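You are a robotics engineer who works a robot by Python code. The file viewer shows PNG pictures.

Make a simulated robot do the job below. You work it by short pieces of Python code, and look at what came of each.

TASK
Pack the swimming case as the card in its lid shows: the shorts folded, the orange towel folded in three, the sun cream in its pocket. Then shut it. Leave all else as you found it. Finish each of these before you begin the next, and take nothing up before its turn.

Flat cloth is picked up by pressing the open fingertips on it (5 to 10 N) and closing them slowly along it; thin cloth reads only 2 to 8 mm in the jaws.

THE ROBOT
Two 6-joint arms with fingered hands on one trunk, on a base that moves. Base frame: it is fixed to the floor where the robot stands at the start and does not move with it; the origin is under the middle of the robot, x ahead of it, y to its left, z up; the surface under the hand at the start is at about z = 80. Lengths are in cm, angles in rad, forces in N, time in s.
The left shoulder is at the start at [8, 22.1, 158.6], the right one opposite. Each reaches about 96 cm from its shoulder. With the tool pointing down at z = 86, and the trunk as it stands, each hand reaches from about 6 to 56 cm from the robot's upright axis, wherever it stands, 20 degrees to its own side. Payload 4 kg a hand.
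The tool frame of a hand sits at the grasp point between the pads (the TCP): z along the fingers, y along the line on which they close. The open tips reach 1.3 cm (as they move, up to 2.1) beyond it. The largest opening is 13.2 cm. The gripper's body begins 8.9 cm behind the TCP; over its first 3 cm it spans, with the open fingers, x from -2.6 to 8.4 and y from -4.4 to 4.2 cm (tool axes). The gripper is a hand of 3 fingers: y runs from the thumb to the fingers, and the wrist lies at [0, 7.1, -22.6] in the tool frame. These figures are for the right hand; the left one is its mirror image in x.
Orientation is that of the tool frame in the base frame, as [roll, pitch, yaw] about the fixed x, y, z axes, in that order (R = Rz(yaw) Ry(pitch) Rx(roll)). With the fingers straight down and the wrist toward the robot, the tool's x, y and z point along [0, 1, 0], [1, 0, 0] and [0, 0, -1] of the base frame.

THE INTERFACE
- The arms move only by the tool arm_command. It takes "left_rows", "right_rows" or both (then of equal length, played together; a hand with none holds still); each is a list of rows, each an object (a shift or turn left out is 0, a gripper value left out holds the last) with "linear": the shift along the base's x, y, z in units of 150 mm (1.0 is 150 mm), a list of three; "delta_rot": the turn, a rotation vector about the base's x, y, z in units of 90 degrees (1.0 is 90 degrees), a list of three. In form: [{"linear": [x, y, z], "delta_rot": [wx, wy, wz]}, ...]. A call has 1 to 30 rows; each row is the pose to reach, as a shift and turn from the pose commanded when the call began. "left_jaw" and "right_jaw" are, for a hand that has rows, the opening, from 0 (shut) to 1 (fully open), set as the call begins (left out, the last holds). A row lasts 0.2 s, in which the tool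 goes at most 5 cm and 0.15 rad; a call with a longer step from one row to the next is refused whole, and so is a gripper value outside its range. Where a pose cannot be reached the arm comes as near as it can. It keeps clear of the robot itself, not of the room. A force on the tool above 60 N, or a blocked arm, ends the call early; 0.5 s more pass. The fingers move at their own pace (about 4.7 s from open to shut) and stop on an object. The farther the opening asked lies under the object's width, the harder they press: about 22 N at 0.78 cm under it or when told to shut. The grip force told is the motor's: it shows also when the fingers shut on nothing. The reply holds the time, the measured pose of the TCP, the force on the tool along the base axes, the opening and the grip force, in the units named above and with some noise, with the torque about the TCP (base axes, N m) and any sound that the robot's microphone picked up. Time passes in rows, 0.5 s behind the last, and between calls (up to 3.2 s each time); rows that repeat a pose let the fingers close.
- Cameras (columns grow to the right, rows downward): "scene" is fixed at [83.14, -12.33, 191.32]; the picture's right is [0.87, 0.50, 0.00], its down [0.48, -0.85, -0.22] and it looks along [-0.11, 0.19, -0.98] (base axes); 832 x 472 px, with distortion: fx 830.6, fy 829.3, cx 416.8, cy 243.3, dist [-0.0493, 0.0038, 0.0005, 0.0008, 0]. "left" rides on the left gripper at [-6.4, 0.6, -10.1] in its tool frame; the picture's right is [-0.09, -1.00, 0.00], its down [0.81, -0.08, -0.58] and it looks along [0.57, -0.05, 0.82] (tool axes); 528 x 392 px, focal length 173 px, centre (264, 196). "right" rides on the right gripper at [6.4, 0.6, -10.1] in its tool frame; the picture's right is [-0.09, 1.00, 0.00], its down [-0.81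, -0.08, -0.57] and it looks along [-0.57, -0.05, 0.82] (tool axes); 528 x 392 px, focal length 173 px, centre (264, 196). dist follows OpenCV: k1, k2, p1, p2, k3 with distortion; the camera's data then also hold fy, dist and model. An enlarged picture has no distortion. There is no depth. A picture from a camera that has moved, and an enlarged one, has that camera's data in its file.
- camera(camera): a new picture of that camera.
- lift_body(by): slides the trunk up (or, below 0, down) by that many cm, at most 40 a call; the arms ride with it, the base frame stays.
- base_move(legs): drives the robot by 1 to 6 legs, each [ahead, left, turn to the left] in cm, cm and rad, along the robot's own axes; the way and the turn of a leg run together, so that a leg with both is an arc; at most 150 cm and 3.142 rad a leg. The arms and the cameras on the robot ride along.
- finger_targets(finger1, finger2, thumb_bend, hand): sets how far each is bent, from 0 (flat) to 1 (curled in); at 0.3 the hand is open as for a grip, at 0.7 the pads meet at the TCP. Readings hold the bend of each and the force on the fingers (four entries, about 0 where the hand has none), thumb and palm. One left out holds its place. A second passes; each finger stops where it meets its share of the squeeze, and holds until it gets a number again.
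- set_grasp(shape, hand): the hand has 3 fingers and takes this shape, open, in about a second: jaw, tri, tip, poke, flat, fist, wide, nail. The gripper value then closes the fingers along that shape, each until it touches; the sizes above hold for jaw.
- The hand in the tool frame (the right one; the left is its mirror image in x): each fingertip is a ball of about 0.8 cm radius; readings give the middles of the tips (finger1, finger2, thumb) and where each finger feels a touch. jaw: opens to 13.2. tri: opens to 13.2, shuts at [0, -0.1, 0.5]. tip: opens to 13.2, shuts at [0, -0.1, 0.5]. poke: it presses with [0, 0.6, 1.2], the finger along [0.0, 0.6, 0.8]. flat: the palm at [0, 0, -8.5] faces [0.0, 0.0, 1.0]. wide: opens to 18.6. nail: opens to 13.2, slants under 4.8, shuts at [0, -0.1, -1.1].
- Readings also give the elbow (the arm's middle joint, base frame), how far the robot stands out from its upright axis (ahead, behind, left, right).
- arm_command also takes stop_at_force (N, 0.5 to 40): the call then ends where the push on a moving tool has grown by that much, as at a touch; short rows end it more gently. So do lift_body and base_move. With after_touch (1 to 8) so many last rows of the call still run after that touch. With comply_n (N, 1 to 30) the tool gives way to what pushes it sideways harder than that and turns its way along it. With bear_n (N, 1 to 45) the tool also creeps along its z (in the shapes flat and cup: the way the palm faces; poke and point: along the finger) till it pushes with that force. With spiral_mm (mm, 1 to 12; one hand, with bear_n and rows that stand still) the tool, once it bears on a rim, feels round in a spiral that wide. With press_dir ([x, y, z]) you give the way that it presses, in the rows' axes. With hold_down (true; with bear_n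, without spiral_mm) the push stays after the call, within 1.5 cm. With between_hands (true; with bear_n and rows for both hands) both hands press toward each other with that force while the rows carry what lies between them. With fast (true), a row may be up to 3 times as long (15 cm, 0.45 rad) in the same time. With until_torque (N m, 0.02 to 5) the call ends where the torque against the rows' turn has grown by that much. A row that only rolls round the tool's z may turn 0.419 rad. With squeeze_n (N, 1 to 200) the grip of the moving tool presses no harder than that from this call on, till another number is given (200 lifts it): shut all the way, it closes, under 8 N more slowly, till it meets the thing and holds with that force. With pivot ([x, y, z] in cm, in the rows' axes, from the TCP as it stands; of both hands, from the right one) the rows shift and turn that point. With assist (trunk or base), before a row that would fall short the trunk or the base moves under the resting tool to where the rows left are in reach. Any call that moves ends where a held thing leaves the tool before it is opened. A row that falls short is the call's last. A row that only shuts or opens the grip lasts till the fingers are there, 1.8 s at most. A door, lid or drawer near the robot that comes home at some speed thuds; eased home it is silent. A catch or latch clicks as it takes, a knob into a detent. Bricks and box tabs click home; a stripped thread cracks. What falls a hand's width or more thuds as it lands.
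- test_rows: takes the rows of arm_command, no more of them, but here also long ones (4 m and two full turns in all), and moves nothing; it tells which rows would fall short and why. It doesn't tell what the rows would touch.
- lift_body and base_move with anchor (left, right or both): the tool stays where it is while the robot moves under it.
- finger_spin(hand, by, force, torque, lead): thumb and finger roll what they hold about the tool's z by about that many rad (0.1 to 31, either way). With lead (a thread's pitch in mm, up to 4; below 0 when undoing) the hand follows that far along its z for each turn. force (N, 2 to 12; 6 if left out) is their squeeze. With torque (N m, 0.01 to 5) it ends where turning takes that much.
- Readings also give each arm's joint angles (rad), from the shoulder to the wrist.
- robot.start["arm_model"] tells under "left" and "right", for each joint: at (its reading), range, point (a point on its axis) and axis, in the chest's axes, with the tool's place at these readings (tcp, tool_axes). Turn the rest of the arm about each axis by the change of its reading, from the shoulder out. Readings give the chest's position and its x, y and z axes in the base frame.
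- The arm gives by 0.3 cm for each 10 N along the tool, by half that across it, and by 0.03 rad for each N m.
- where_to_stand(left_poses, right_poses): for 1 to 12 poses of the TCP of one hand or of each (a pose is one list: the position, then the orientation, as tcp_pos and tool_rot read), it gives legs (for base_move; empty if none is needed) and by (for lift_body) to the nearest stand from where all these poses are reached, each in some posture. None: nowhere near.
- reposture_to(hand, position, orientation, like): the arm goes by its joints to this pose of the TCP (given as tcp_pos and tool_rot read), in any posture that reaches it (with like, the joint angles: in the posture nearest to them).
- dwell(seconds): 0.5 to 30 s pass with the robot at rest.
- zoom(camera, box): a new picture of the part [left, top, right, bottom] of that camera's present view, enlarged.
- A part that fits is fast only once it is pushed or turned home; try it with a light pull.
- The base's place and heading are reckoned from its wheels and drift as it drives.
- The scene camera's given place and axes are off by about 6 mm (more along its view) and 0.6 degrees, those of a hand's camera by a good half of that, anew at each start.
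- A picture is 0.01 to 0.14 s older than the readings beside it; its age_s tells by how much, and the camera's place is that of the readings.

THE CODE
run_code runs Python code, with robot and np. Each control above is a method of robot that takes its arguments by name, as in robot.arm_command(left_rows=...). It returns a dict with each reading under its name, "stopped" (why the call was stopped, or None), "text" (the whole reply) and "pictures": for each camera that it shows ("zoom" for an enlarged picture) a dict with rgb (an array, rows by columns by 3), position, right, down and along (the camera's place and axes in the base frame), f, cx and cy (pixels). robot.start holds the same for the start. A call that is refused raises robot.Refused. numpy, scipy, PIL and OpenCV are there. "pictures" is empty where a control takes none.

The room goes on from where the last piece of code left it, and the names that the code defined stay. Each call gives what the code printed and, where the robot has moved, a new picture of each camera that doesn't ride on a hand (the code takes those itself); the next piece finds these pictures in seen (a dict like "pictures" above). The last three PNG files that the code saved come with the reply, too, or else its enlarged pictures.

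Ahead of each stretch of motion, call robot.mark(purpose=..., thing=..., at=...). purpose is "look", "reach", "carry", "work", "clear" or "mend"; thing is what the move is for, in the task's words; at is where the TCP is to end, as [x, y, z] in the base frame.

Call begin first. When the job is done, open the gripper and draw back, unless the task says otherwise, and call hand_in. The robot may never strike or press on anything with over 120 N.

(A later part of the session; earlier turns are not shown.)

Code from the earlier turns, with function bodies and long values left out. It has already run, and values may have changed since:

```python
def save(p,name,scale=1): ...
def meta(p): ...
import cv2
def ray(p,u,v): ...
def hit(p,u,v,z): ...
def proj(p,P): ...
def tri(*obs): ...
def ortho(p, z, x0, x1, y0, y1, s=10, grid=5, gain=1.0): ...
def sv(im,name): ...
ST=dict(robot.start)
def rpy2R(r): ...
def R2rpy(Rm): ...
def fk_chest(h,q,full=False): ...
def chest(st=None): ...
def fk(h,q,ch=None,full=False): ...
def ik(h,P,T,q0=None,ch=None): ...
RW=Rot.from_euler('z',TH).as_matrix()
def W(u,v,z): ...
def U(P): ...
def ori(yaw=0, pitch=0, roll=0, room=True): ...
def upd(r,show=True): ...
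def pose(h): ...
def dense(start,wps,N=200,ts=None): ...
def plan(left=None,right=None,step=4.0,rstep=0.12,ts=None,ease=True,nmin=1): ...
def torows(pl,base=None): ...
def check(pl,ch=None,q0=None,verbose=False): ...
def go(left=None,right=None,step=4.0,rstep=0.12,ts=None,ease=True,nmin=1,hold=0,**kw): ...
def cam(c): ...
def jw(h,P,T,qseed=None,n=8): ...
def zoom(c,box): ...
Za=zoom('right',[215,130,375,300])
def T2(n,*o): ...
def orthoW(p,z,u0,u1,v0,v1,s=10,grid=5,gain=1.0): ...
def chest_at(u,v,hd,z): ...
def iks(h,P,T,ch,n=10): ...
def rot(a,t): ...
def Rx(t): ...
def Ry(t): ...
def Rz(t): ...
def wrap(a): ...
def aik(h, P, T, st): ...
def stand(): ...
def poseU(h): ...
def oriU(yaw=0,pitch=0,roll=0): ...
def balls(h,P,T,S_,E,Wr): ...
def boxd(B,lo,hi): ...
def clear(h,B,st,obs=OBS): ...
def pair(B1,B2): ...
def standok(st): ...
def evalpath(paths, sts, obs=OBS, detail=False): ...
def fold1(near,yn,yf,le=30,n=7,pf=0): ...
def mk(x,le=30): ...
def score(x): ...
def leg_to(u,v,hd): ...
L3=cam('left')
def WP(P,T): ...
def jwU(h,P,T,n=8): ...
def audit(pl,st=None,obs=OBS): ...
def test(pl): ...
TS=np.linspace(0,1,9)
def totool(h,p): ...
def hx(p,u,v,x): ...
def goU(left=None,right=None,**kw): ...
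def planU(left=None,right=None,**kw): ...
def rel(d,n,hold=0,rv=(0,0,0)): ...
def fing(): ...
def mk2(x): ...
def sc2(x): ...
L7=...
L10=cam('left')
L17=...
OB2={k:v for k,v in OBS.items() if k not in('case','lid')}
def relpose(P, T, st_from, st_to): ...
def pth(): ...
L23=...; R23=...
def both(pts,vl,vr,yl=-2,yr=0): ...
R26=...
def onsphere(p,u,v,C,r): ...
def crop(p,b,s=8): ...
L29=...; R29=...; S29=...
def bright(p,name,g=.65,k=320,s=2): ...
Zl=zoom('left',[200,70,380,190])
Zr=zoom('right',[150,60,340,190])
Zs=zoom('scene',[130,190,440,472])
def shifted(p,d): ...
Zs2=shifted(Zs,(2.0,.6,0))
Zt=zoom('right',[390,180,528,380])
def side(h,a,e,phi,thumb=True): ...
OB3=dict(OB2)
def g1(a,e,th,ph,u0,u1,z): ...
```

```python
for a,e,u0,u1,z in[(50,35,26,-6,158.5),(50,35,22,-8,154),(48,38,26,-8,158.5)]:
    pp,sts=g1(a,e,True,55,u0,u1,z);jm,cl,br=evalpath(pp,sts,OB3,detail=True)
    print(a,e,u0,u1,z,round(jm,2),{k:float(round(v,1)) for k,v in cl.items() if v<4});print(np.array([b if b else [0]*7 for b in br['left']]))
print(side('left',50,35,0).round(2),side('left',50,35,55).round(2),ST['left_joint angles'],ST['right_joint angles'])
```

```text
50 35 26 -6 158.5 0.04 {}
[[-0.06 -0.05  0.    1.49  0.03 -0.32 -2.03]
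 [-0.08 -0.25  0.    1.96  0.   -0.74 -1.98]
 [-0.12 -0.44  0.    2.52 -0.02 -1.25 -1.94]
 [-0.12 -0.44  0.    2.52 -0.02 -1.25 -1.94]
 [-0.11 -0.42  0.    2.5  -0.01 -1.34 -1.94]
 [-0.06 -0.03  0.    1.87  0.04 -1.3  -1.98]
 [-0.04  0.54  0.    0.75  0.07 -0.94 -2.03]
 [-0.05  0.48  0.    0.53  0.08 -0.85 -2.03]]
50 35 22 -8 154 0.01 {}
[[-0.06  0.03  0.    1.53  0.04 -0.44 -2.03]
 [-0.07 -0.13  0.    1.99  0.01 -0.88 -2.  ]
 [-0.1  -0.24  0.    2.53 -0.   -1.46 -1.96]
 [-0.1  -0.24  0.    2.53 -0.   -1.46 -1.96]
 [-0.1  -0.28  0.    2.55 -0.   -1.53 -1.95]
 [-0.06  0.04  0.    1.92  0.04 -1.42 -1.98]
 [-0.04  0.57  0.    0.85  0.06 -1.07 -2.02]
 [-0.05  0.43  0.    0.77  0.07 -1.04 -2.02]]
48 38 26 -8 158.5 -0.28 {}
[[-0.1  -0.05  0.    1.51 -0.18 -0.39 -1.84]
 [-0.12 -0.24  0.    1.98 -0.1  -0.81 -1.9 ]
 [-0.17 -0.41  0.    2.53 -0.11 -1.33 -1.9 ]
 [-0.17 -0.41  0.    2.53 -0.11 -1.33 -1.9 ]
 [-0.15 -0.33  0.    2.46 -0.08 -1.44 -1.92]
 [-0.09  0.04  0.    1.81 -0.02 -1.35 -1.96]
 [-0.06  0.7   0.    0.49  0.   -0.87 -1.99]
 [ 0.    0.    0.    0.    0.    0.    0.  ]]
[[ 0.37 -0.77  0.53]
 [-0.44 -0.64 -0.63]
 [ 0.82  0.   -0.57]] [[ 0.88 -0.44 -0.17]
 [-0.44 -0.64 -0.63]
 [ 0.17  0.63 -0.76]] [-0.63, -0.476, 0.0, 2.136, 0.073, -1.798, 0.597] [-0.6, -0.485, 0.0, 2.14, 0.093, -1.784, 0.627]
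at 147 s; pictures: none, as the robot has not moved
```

```python
lg=leg_to(25,-46,0);print(lg)
robot.mark(purpose='reach',thing='orange towel',at=W(80,-62,101).round(1).tolist())
upd(robot.base_move(legs=[lg]));print(np.round(stand(),2))
lw=jwU('left',(80,-30.5,101),side('left',50,35,0));rw=jwU('right',(80,-61,101),side('right',50,35,0))
print([U(w[0]).round(0).tolist() for w in lw]);print([U(w[0]).round(0).tolist() for w in rw])
OB4=dict(OB3);OB4['towel']=((85,-58,97),(90,-34,119))
pl=plan(left=lw,right=rw,ts=TS,rstep=.14);audit(pl,obs=OB4);ok=test(pl)
```

```text
[-1.3516175706229565, -42.1429254728954, -0.014937059883620082]
t=150.0 stopped=None
 left uvz=[ 55.   -35.46  99.69] F=[0.1, -0.5, 0.4] w=3.23 gf=0.2 q=[-0.63 -0.48  0.    2.13  0.07 -1.8   0.6 ]
 right uvz=[ 55.09 -56.26  99.65] F=[0.1, 1.2, 1.4] w=3.23 gf=0.1 q=[-0.6  -0.48  0.    2.14  0.09 -1.78  0.62]
[ 2.5070e+01 -4.5380e+01  1.1000e-01  1.5854e+02]
left goal q [ 0.09 -0.21  0.    1.68  0.39 -0.39 -2.43] margin 0.57
right goal q [ 0.1  -0.21  0.    1.68  0.42 -0.39 -2.46] margin 0.54
[[59.0, -40.0, 100.0], [63.0, -43.0, 101.0], [66.0, -45.0, 102.0], [69.0, -45.0, 103.0], [71.0, -43.0, 103.0], [74.0, -41.0, 103.0], [77.0, -36.0, 102.0], [80.0, -31.0, 101.0]]
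[[59.0, -52.0, 100.0], [63.0, -49.0, 101.0], [66.0, -47.0, 102.0], [69.0, -47.0, 103.0], [71.0, -48.0, 104.0], [74.0, -51.0, 103.0], [77.0, -55.0, 102.0], [80.0, -61.0, 101.0]]
rows 21 joint margin 0.25 {'ltowel': 4.6, 'rwallR': 5.6, 'rtowel': 4.4, 'pair': -0.9}
in reach
at 150 s; pictures: scene
```

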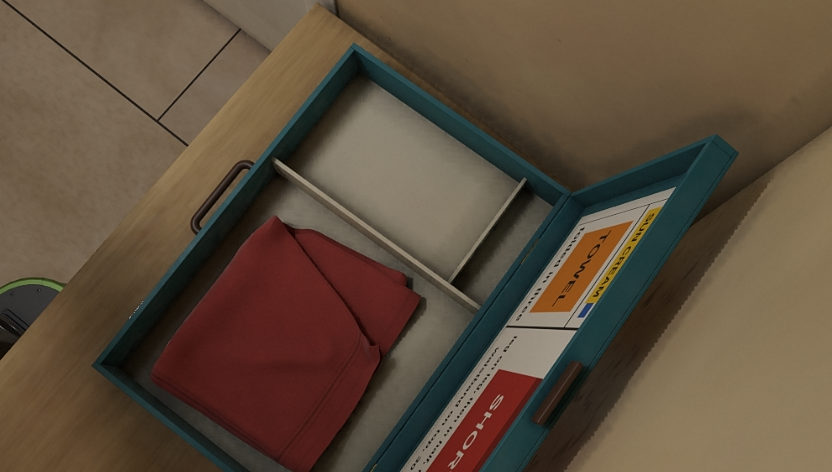

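```python
def jwlin(h,P,T,n=8):
    w=jwU(h,P,T,n);p0=pose(h)[0];p1=w[-1][0]
    return [(p0+(p1-p0)*(i+1)/n,x[1]) for i,x in enumerate(w)]
lw=jwlin('left',(80,-31,101),side('left',50,35,0));rw=jwlin('right',(80,-60.5,101),side('right',50,35,0))
pl=plan(left=lw,right=rw,ts=TS,rstep=.14);audit(pl,obs=OB4);check(pl)
if test(pl):
    go(left=lw,right=rw,ts=TS,rstep=.14)
    L30=cam('left');R30=cam('right');save(R30,'r.png',2);save(L30,'l.png',2)
```

```text
left goal q [ 0.07 -0.21  0.    1.68  0.36 -0.38 -2.39] margin 0.61
right goal q [ 0.09 -0.21  0.    1.68  0.38 -0.39 -2.42] margin 0.58
rows 21 joint margin 0.25 {'ltowel': 4.4, 'lbody': 1.7, 'rwallR': 5.7, 'rtowel': 4.2, 'rbody': 1.6, 'pair': 4.7}
left n 21 worst 0.0 qend [ 0.07 -0.19  0.    1.66  0.35 -0.38 -2.38] maxdq 0.24
right n 21 worst 0.0 qend [ 0.08 -0.18  0.    1.66  0.38 -0.39 -2.42] maxdq 0.24
in reach
t=155.6 stopped=None
 left uvz=[ 80.   -30.86 100.97] F=[2.7, 1.0, 2.5] w=3.23 gf=0.0 q=[ 0.07 -0.2   0.    1.68  0.35 -0.38 -2.39]
 right uvz=[ 80.03 -60.35 100.99] F=[0.0, 1.0, 1.2] w=3.23 gf=0.1 q=[ 0.08 -0.2   0.    1.67  0.39 -0.39 -2.42]
 left joints allow a turn about the tool's z of: [0.0, -5.76]
 right joints allow a turn about the tool's z of: [5.76, 0.0]
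at 156 s; pictures: scene, r.png, l.png
```

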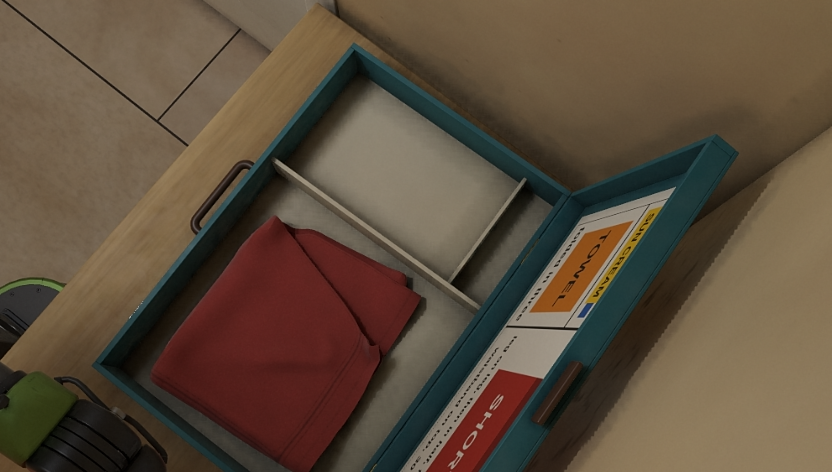

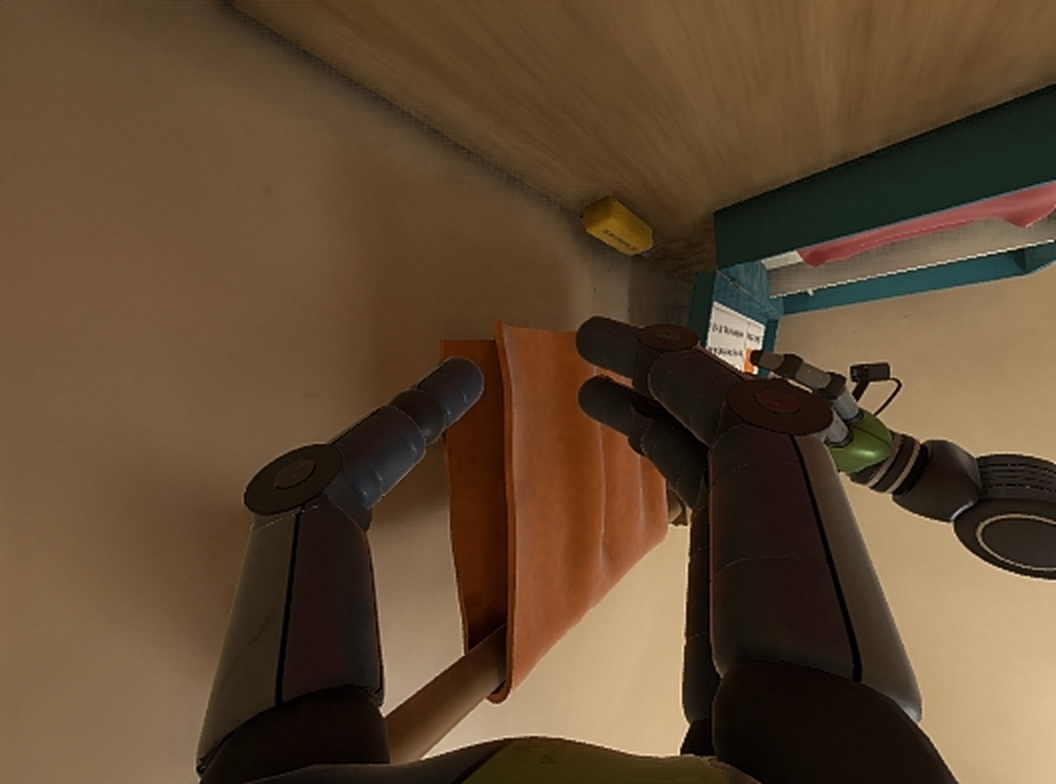

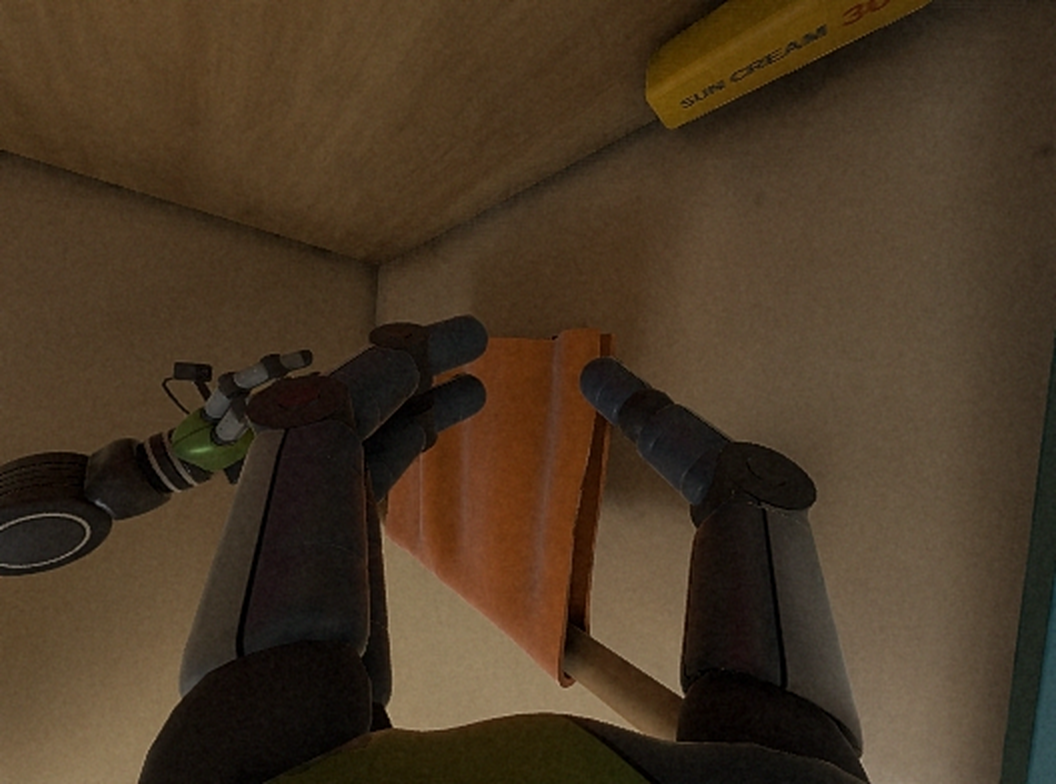

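```python
print(proj(L30,W(87.1,-34,97.8))*2,proj(L30,W(90.1,-34.8,97.3))*2,proj(R30,W(85.2,-56.8,97.7))*2,proj(R30,W(89.2,-57.9,97.9))*2)
ZL0=zoom('left',[240,130,350,220]);ZR0=zoom('right',[190,130,300,220])
L_a=[((85.6,-31.3,100),side('left',50,35,0))];R_a=[((84.3,-59.3,100),side('right',50,35,0))]
pl=planU(left=L_a,right=R_a,step=2);audit(pl,obs=OB4)
if test(pl):
    robot.mark(purpose='reach',thing='orange towel',at=W(84.3,-59.3,100).round(1).tolist())
    goU(left=L_a,right=R_a,step=2)
    ZL1=zoom('left',[220,110,350,220]);ZR1=zoom('right',[180,110,310,220])
    f=lambda p:np.clip((p['rgb']/255.)**.65*330,0,255).astype('uint8')
    sv(cv2.resize(np.hstack([f(ZL0),f(ZL1)]),None,fx=1.5,fy=1.5,interpolation=cv2.INTER_CUBIC),'l.png');sv(cv2.resize(np.hstack([f(ZR0),f(ZR1)]),None,fx=1.5,fy=1.5,interpolation=cv2.INTER_CUBIC),'r.png')
```

```text
[586.67684398 328.49278103] [606.33681239 330.23247431] [496.88627127 319.38959864] [436.49410143 334.74542541]
rows 4 joint margin 0.6 {'llid1': 5.4, 'llid2': 2.8, 'llid3': 5.1, 'ltowel': 1.1, 'rtowel': 0.1}
in reach
t=156.9 stopped=None
 left uvz=[ 85.55 -31.3  100.08] F=[2.5, -0.1, 2.2] w=3.23 gf=0.1 q=[ 0.04 -0.05  0.    1.51  0.29 -0.35 -2.32]
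 right uvz=[ 84.32 -59.34  99.99] F=[0.7, 0.6, 1.0] w=3.23 gf=0.1 q=[ 0.04 -0.08  0.    1.53  0.32 -0.35 -2.35]
 left joints allow a turn about the tool's z of: [0.0, -5.76]
 right joints allow a turn about the tool's z of: [5.76, 0.0]
at 157 s; pictures: scene, l.png, r.png
```

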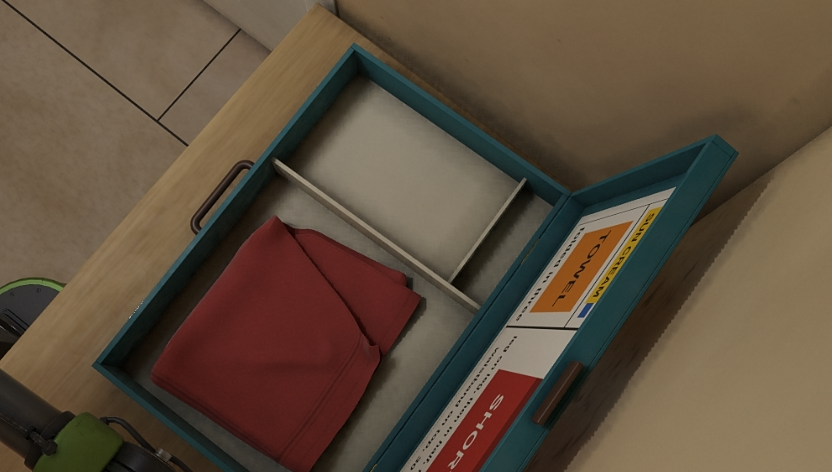

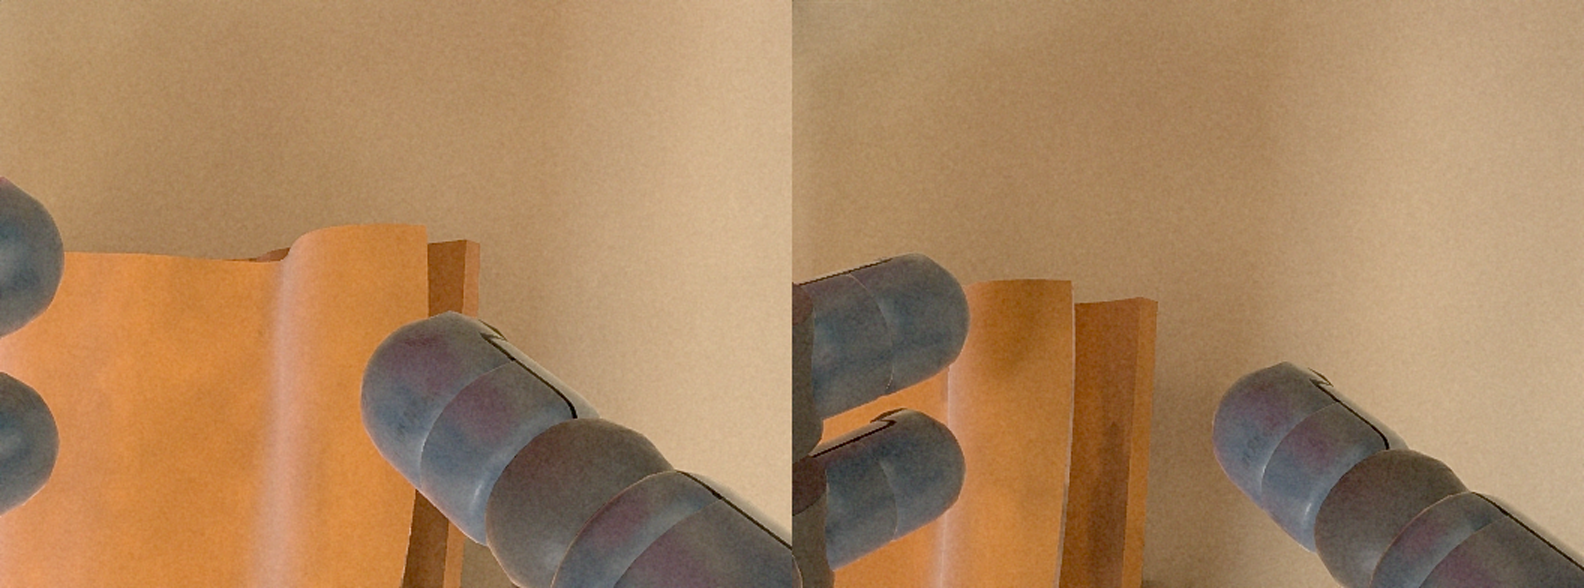

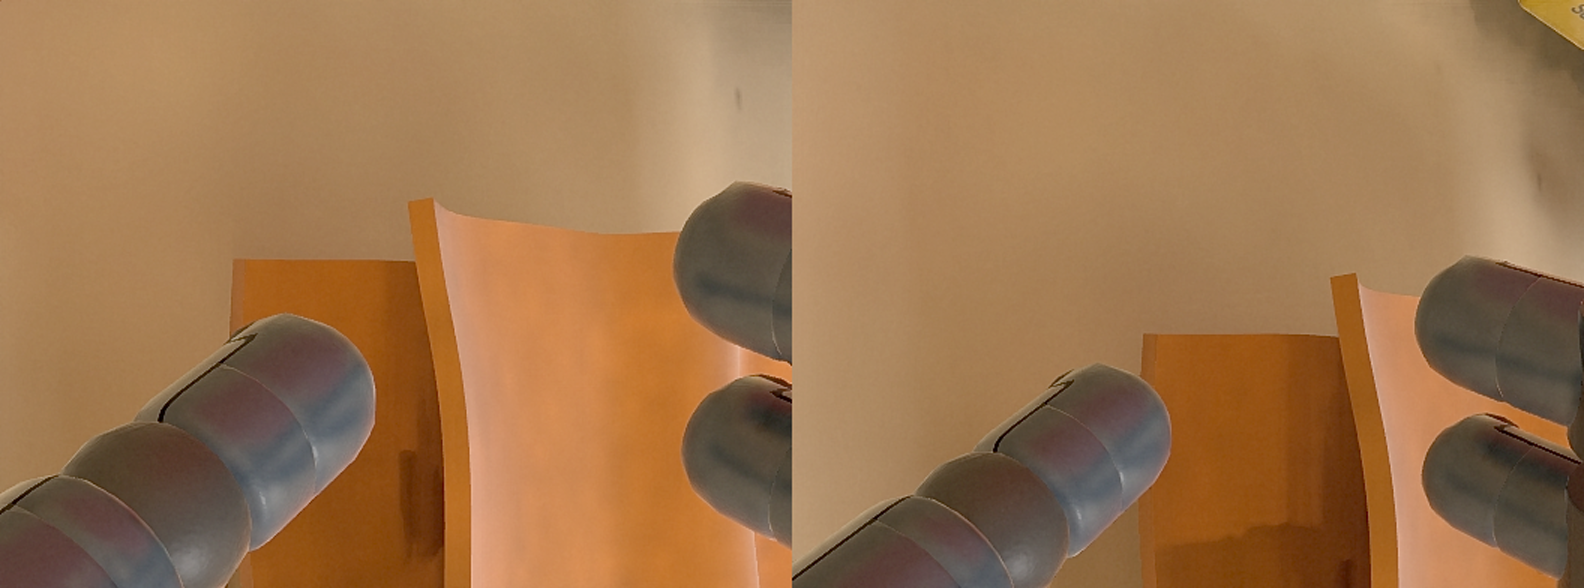

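```python
k=1.5
FL=T2('front L',(ZL0,427/k,226/k),(ZL1,(1072-792)/k,281/k));T2('back L',(ZL0,466/k,240/k),(ZL1,(1143-792)/k,297/k))
FR=T2('front R',(ZR0,433/k,199/k),(ZR1,(1355-792)/k,273/k));T2('front R rear face',(ZR0,409/k,202/k),(ZR1,(1331-792)/k,277/k));T2('back R',(ZR0,245/k,260/k),(ZR1,(1156-792)/k,335/k))
for h in('left','right'):
    P,T=poseU(h);print(h,[(P+T@np.array(t)).round(1) for t in ST[h+'_fingertips']])
```

```text
front L [ 86.9 -33.   98. ] [0.01, 0.01]
back L [ 89.7 -34.2  97.6] [0.02, 0.02]
front R [ 85.7 -56.   97.6] [0.01, 0.01]
front R rear face [ 85.9 -56.4  97.6] [0.0, 0.0]
back R [ 89.2 -57.5  98.2] [0.01, 0.01]
left [array([ 83.5, -32.7,  98.8]), array([ 84.4, -33.7, 100.8]), array([ 87.7, -29.9,  99.8])]
right [array([ 82.3, -58.1,  98.7]), array([ 83.2, -57. , 100.7]), array([ 86.5, -60.7,  99.7])]
at 157 s; pictures: none, as the robot has not moved
```

```python
L_a=[((86.25,-32.4,99.9),None),((86.25,-35.6,99.9),None)];R_a=[((85.5,-57.8,99.7),None),((85.5,-54.1,99.7),None)]
pl=planU(left=L_a,right=R_a,step=1);audit(pl,obs=OB3)
if test(pl):
    robot.mark(purpose='reach',thing='orange towel',at=W(85.5,-54.1,99.7).round(1).tolist())
    goU(left=L_a,right=R_a,step=1)
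    ZL2=zoom('left',[200,110,350,240]);ZR2=zoom('right',[180,110,330,240])
    sv(cv2.resize(np.hstack([f(ZL2),f(ZR2)]),None,fx=1.5,fy=1.5,interpolation=cv2.INTER_CUBIC),'l.png')
```

```text
rows 7 joint margin 0.69 {'lback': 5.4, 'llid1': 5.2, 'llid2': 2.8, 'llid3': 5.1, 'lpost': 5.9, 'rpost2': 5.9}
in reach
t=159.7 stopped=None
 left uvz=[ 86.34 -35.57  99.88] F=[2.8, 0.0, 1.7] w=3.23 gf=0.0 q=[-0.07 -0.03  0.    1.48 -0.02 -0.33 -1.97]
 right uvz=[ 85.47 -54.12  99.74] F=[0.3, 0.6, 1.2] w=3.23 gf=0.1 q=[-0.11 -0.05  0.    1.49 -0.08 -0.33 -1.9 ]
 left joints allow a turn about the tool's z of: [0.0, -5.76]
 right joints allow a turn about the tool's z of: [5.76, 0.0]
at 160 s; pictures: scene, l.png
```

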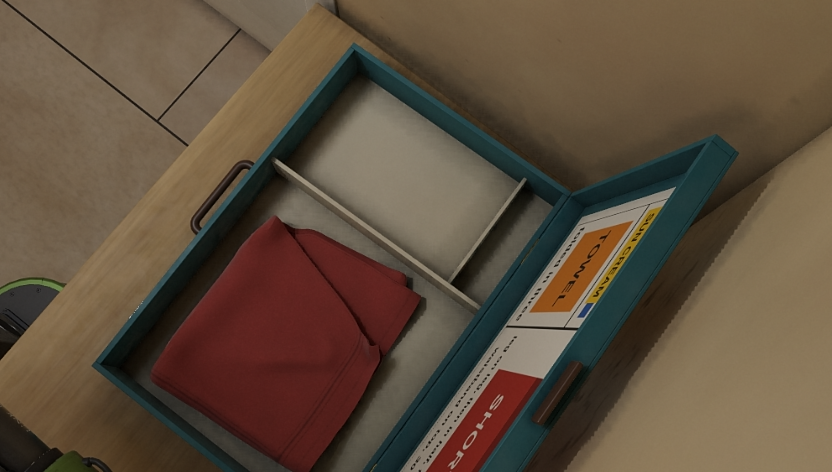

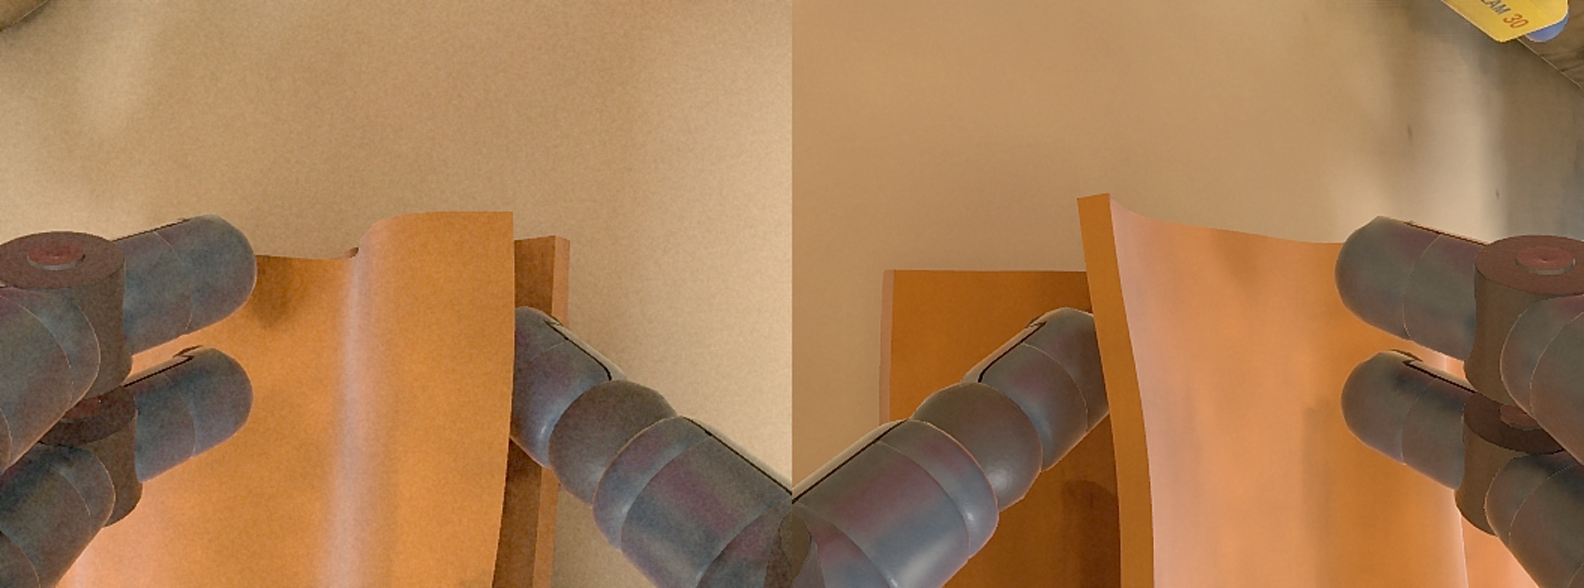

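```python
robot.mark(purpose='work',thing='orange towel',at=W(85.9,-54.1,99.7).round(1).tolist())
upd(robot.arm_command(left_rows=rel((.4,.1,0),4,4),right_rows=rel((.4,0,0),4,4),left_jaw=0,right_jaw=0));fing()
ZL2=zoom('left',[200,110,350,240]);ZR2=zoom('right',[180,110,330,240])
sv(cv2.resize(np.hstack([f(ZL2),f(ZR2)]),None,fx=1.5,fy=1.5,interpolation=cv2.INTER_CUBIC),'l.png')
```

```text
t=162.0 stopped=None
 left uvz=[ 86.73 -35.51  99.87] F=[2.9, 0.7, 2.4] w=0.00 gf=22.5 q=[-0.07 -0.02  0.    1.47 -0.01 -0.33 -1.98]
 right uvz=[ 85.82 -54.09  99.79] F=[0.3, 1.0, 0.8] w=0.00 gf=21.5 q=[-0.11 -0.04  0.    1.48 -0.08 -0.33 -1.91]
 left_mean force: [2.87, 0.65, 2.28]
 right_mean force: [0.18, 0.86, 1.18]
 left joints allow a turn about the tool's z of: [0.0, -5.76]
 right joints allow a turn about the tool's z of: [5.76, 0.0]
  left [0.0, 0.0, 0.0, 0.0, 0.0, 0.0] [0.71, 0.71, 0.7] [[-1.22, 0.5, 0.52], [1.15, 0.51, 0.61], [0.02, -0.61, 0.38]]
  right [0.0, 0.0, 0.0, 0.1, 0.0, 0.0] [0.71, 0.7, 0.7] [[1.1, 0.5, 0.54], [-1.2, 0.65, 0.69], [-0.05, -0.72, 0.5]]
at 162 s; pictures: scene, l.png
```

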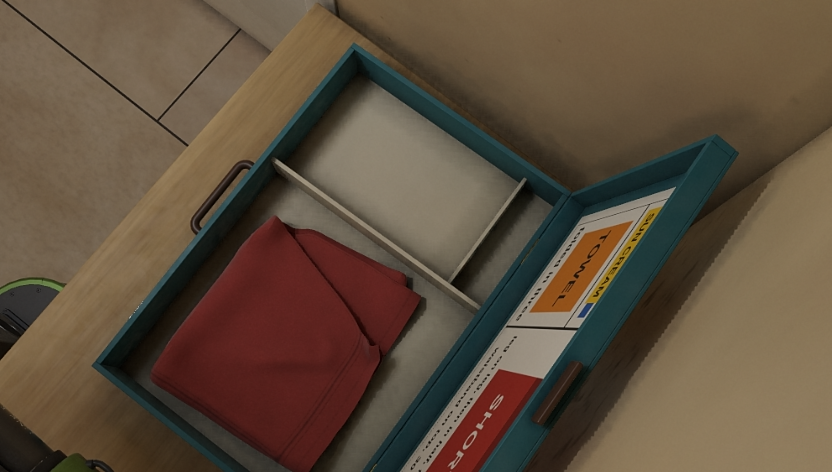

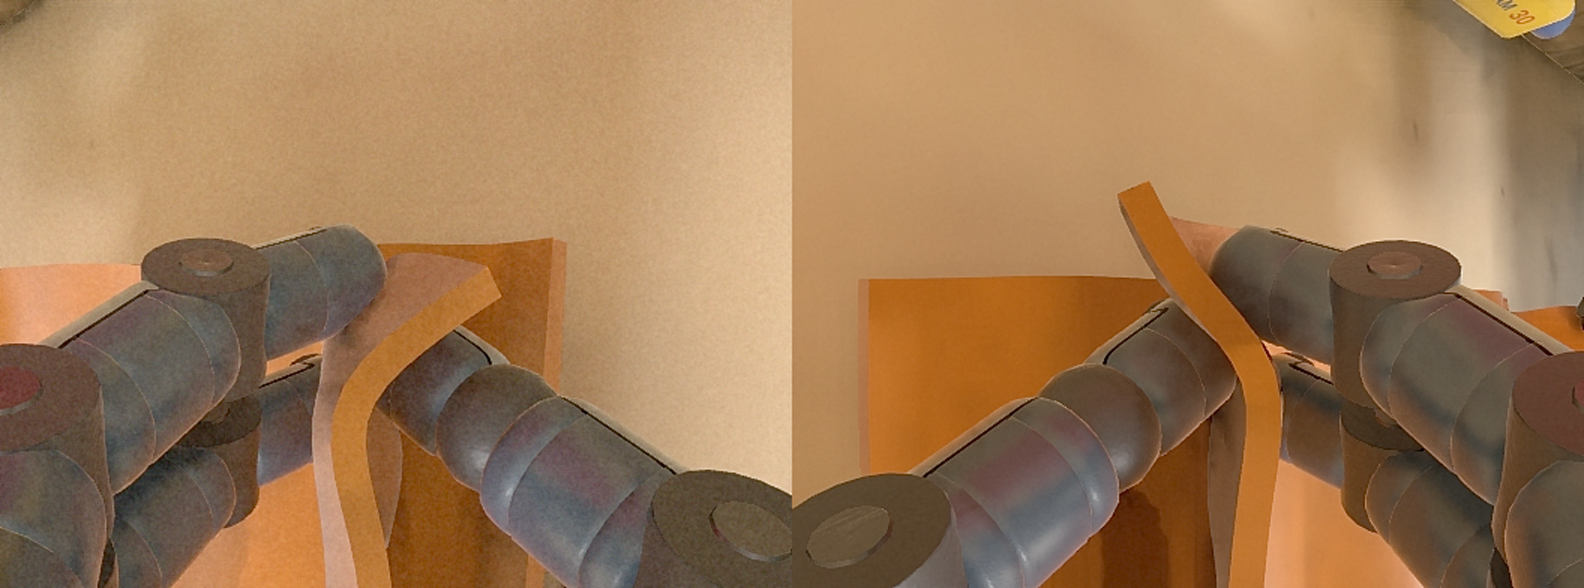

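```python
def tw(pts,vl,vr,a=50,e=35): return [((u,vl,z),side('left',a,e,p)) for u,z,p in pts],[((u,vr,z),side('right',a,e,p)) for u,z,p in pts]
L_a,R_a=tw([(80,101.5,6),(72,109,16),(67.5,117.7,24)],-35.0,-54.9)
pl=planU(left=L_a,right=R_a,step=2.5,rstep=.06);audit(pl,obs=OB3)
if test(pl):
    robot.mark(purpose='carry',thing='orange towel',at=W(67.5,-54.9,117.7).round(1).tolist())
    goU(left=L_a,right=R_a,step=2.5,rstep=.06)
    L31=cam('left');R31=cam('right');save(R31,'r.png',2);save(L31,'l.png',2)
```

```text
rows 13 joint margin 0.14 {'llid2': 5.9}
in reach
t=165.2 stopped=None
 left uvz=[ 67.44 -35.1  117.67] F=[1.3, -3.4, 0.9] w=0.00 gf=22.3 q=[-0.08 -0.28  0.    2.42  0.02 -1.44 -1.96]
 right uvz=[ 67.51 -54.84 117.61] F=[1.5, 3.7, 0.1] w=0.00 gf=21.9 q=[-0.13 -0.27  0.    2.41 -0.02 -1.44 -1.93]
 left joints allow a turn about the tool's z of: [0.698, -0.698]
 right joints allow a turn about the tool's z of: [0.698, -0.873]
at 165 s; pictures: scene, r.png, l.png
```

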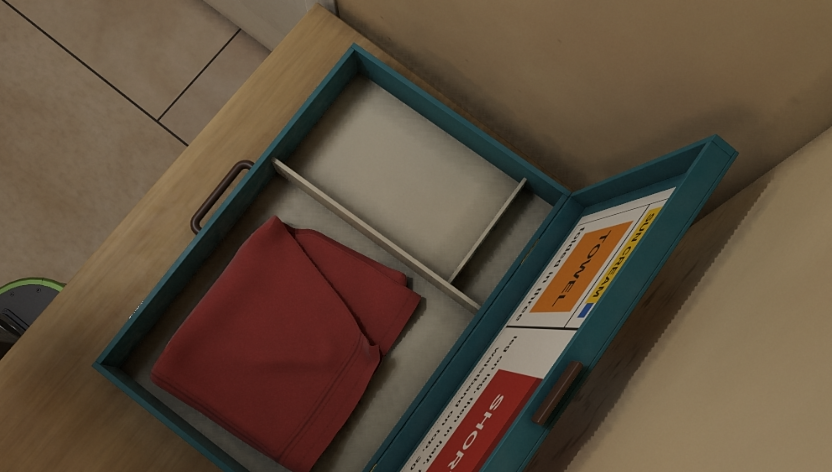

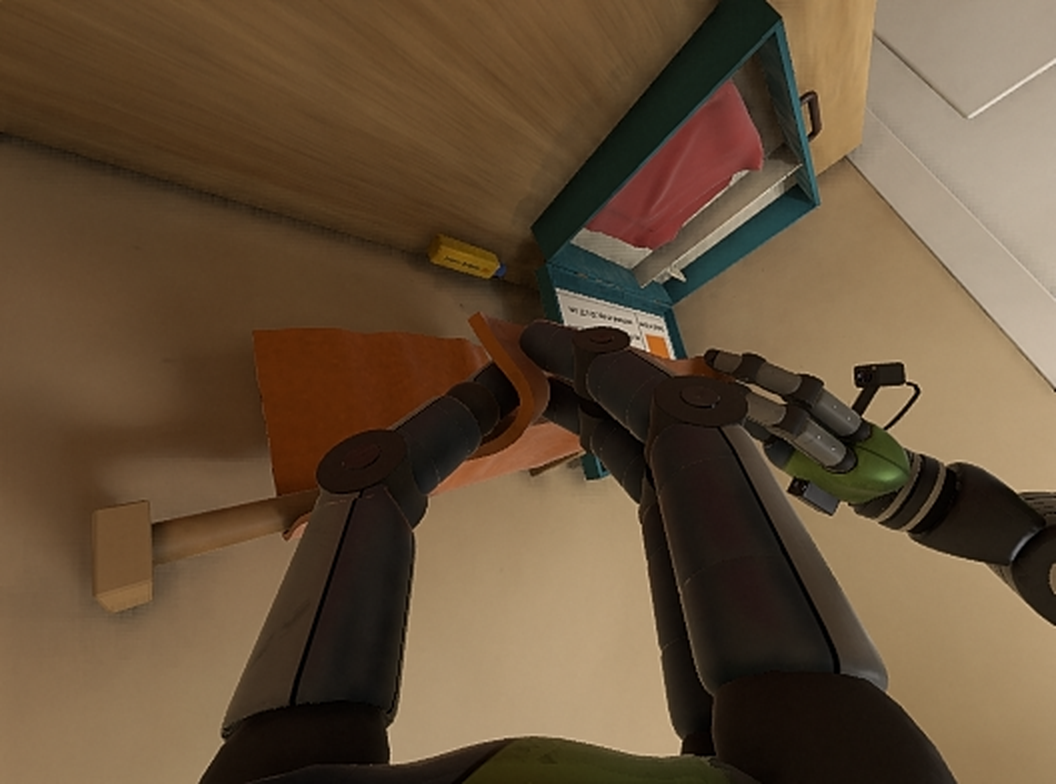

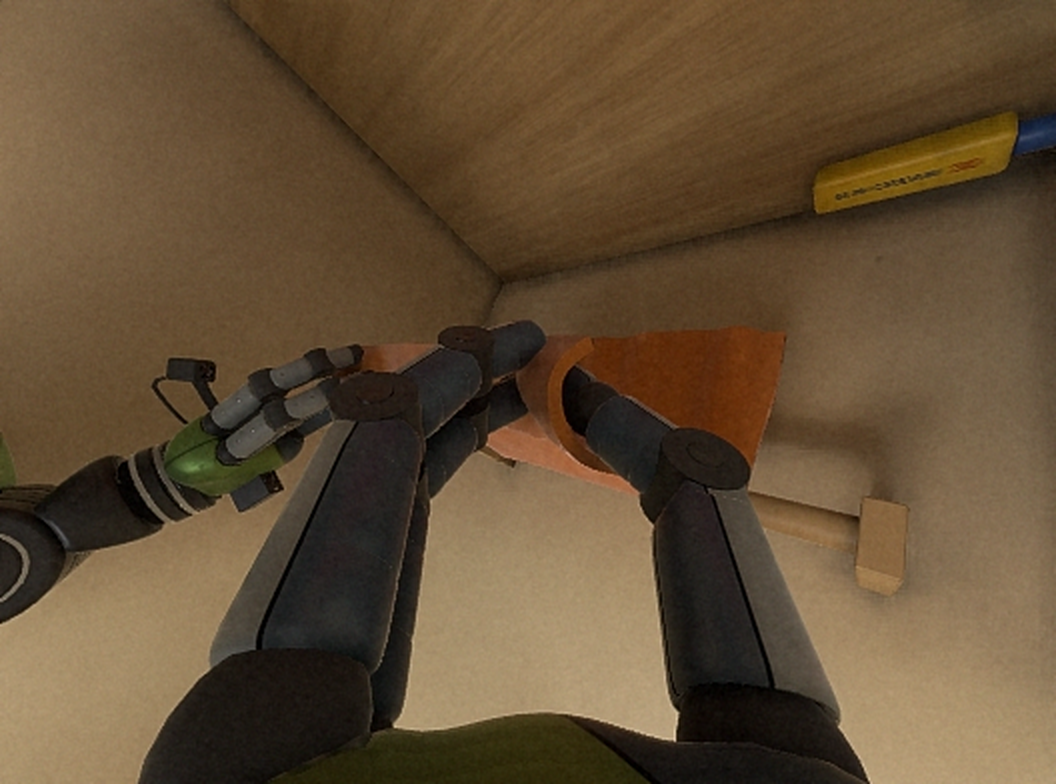

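```python
L_a,R_a=tw([(66.5,118.6,42)],-35.3,-54.6)
pl=planU(left=L_a,right=R_a,step=2.5,rstep=.09);audit(pl,obs=OB3)
if test(pl):
    robot.mark(purpose='carry',thing='orange towel',at=W(33,-54.6,118.6).round(1).tolist())
    goU(left=L_a,right=R_a,step=2.5,rstep=.09)
    upd(robot.base_move(legs=[[-33.5,0,0]]));print(np.round(stand(),2))
    L32=cam('left');R32=cam('right');save(R32,'r.png',2);save(L32,'l.png',2)
```

```text
rows 5 joint margin 0.13 {}
in reach
t=168.4 stopped=None
 left uvz=[ 66.52 -35.22 118.66] F=[0.5, -2.3, 1.1] w=0.00 gf=21.8 q=[-0.08 -0.08  0.    2.35  0.04 -1.88 -1.94]
 right uvz=[ 66.49 -54.66 118.74] F=[1.0, 1.6, -0.1] w=0.00 gf=21.7 q=[-0.11 -0.08  0.    2.35  0.03 -1.88 -1.92]
 left joints allow a turn about the tool's z of: [1.047, -0.175]
 right joints allow a turn about the tool's z of: [0.175, -1.047]
t=171.5 stopped=None
 left uvz=[ 32.42 -35.01 118.6 ] F=[0.9, -2.6, 1.0] w=0.00 gf=22.0 q=[-0.08 -0.08  0.    2.35  0.04 -1.88 -1.95]
 right uvz=[ 32.49 -54.43 118.65] F=[0.6, 1.5, -0.2] w=0.00 gf=22.1 q=[-0.11 -0.07  0.    2.34  0.03 -1.88 -1.92]
[-9.3000e+00 -4.5470e+01  1.1000e-01  1.5854e+02]
at 172 s; pictures: scene, r.png, l.png
```

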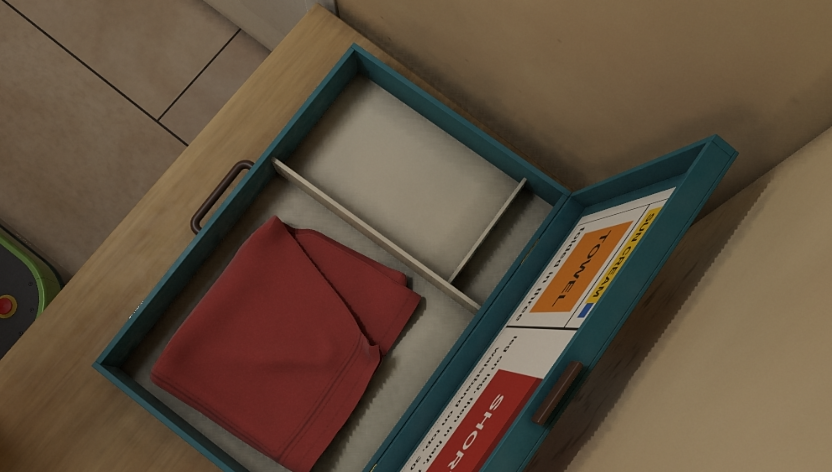

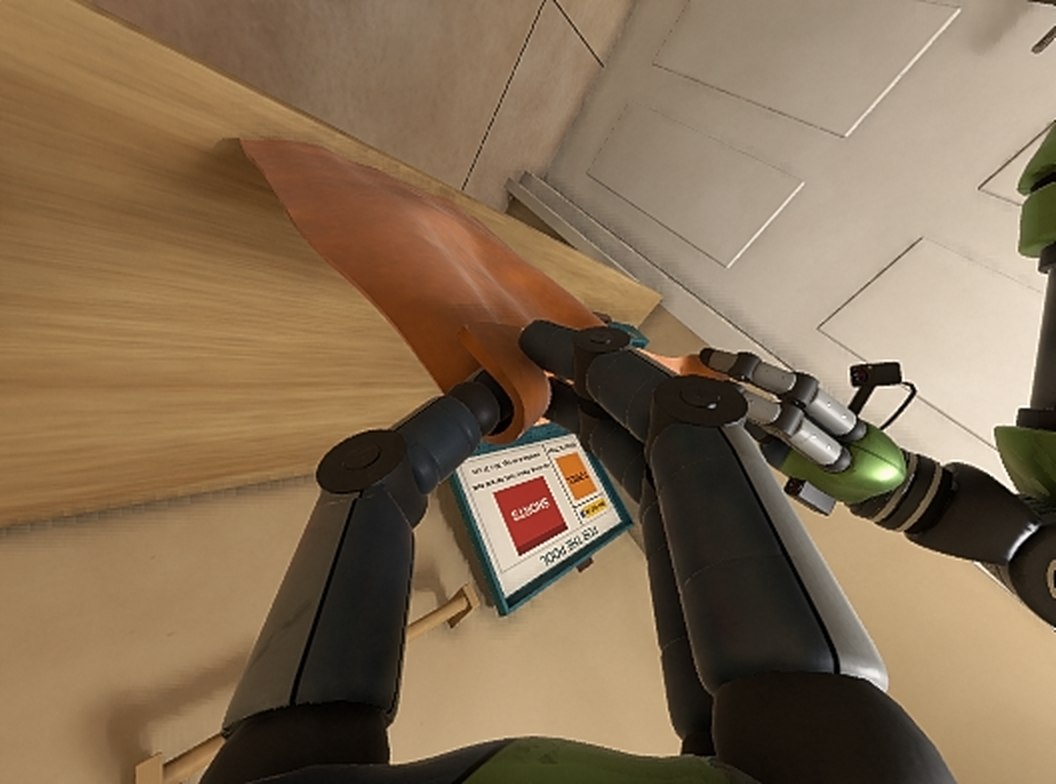

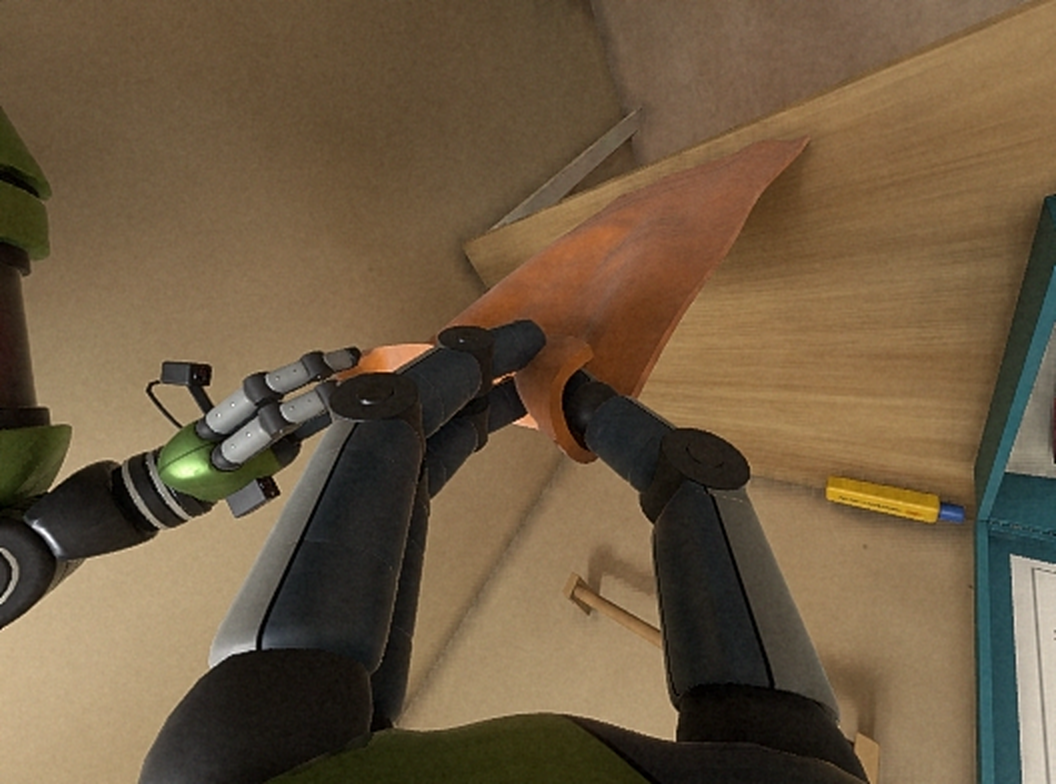

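```python
for z in(80.5,82): print(z,U(hit(R32,120.5,70,z)).round(1),U(hit(L32,404,69.5,z)).round(1),[U(hit(R32,*p,z)).round(1) for p in[(160,73),(215,98)]],[U(hit(L32,*p,z)).round(1) for p in[(380,71),(315,97)]])
print('table edge',[U(hit(R32,*p,80.2)).round(1) for p in[(45,0),(232,96)]],[U(hit(L32,*p,80.2)).round(1) for p in[(523,0),(247,114)]])
bright(zoom('right',[90,40,300,200]),'z1.png');bright(zoom('left',[230,40,440,200]),'z2.png')
```

```text
80.5 [ 39.2 -56.7  80.5] [ 38.9 -32.8  80.5] [array([ 37.1, -50.8,  80.5]), array([ 37.4, -38.3,  80.5])] [array([ 37.6, -36.3,  80.5]), array([ 37.6, -50.1,  80.5])]
82 [ 38.8 -57.   82. ] [ 38.5 -32.6  82. ] [array([ 36.7, -51.2,  82. ]), array([ 37.1, -39.2,  82. ])] [array([ 37.3, -36. ,  82. ]), array([ 37.2, -49.3,  82. ])]
table edge [array([ 34.4, -64.8,  80.2]), array([ 35.4, -33.9,  80.2])] [array([ 36.3, -21.1,  80.2]), array([ 34.4, -75.2,  80.2])]
at 175 s; pictures: z1.png, z2.png
```

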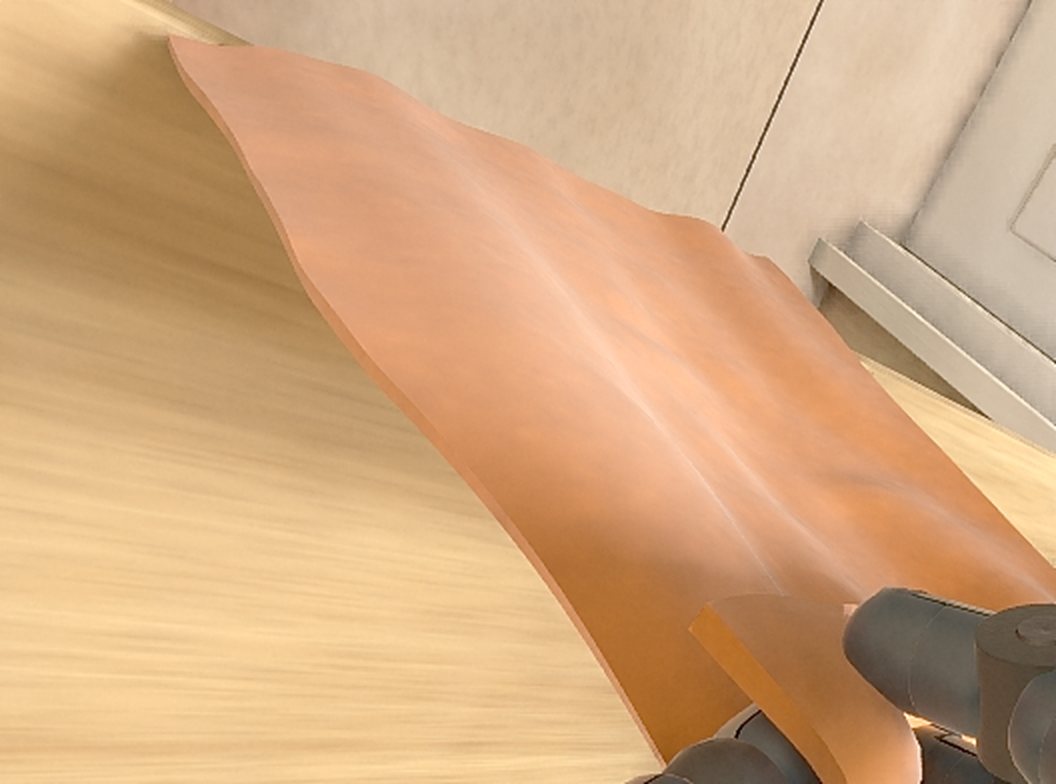

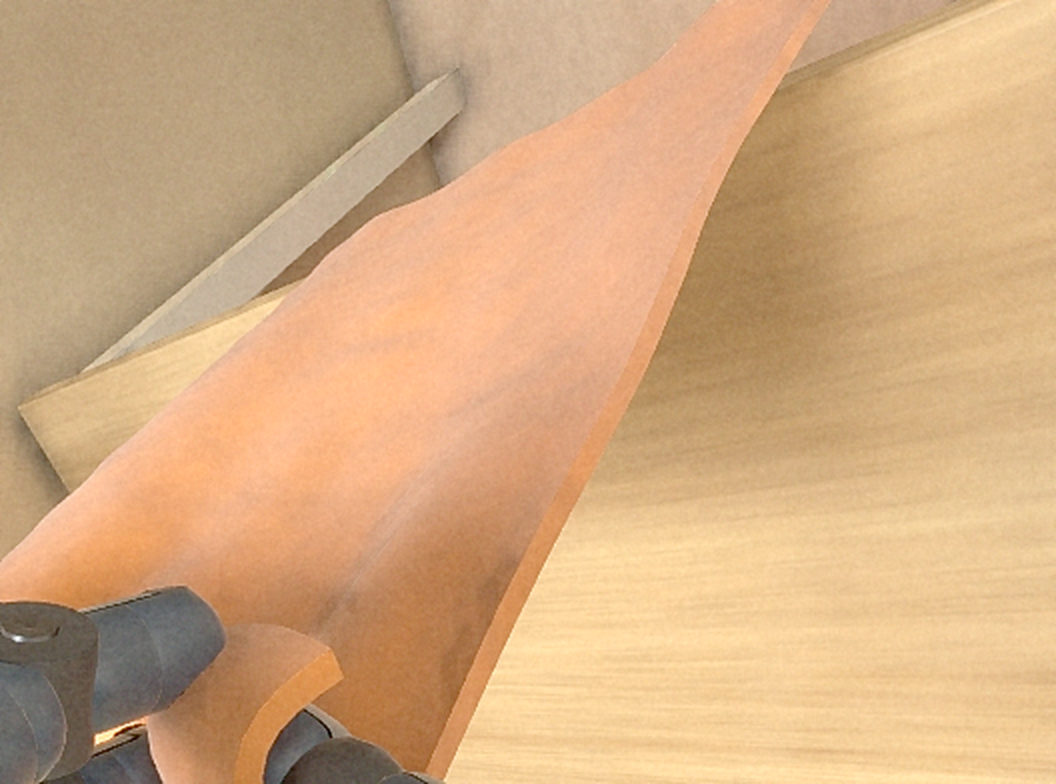

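```python
L33=cam('left');R33=cam('right');bright(L33,'l.png');bright(R33,'r.png')
```

```text
at 176 s; pictures: l.png, r.png
```

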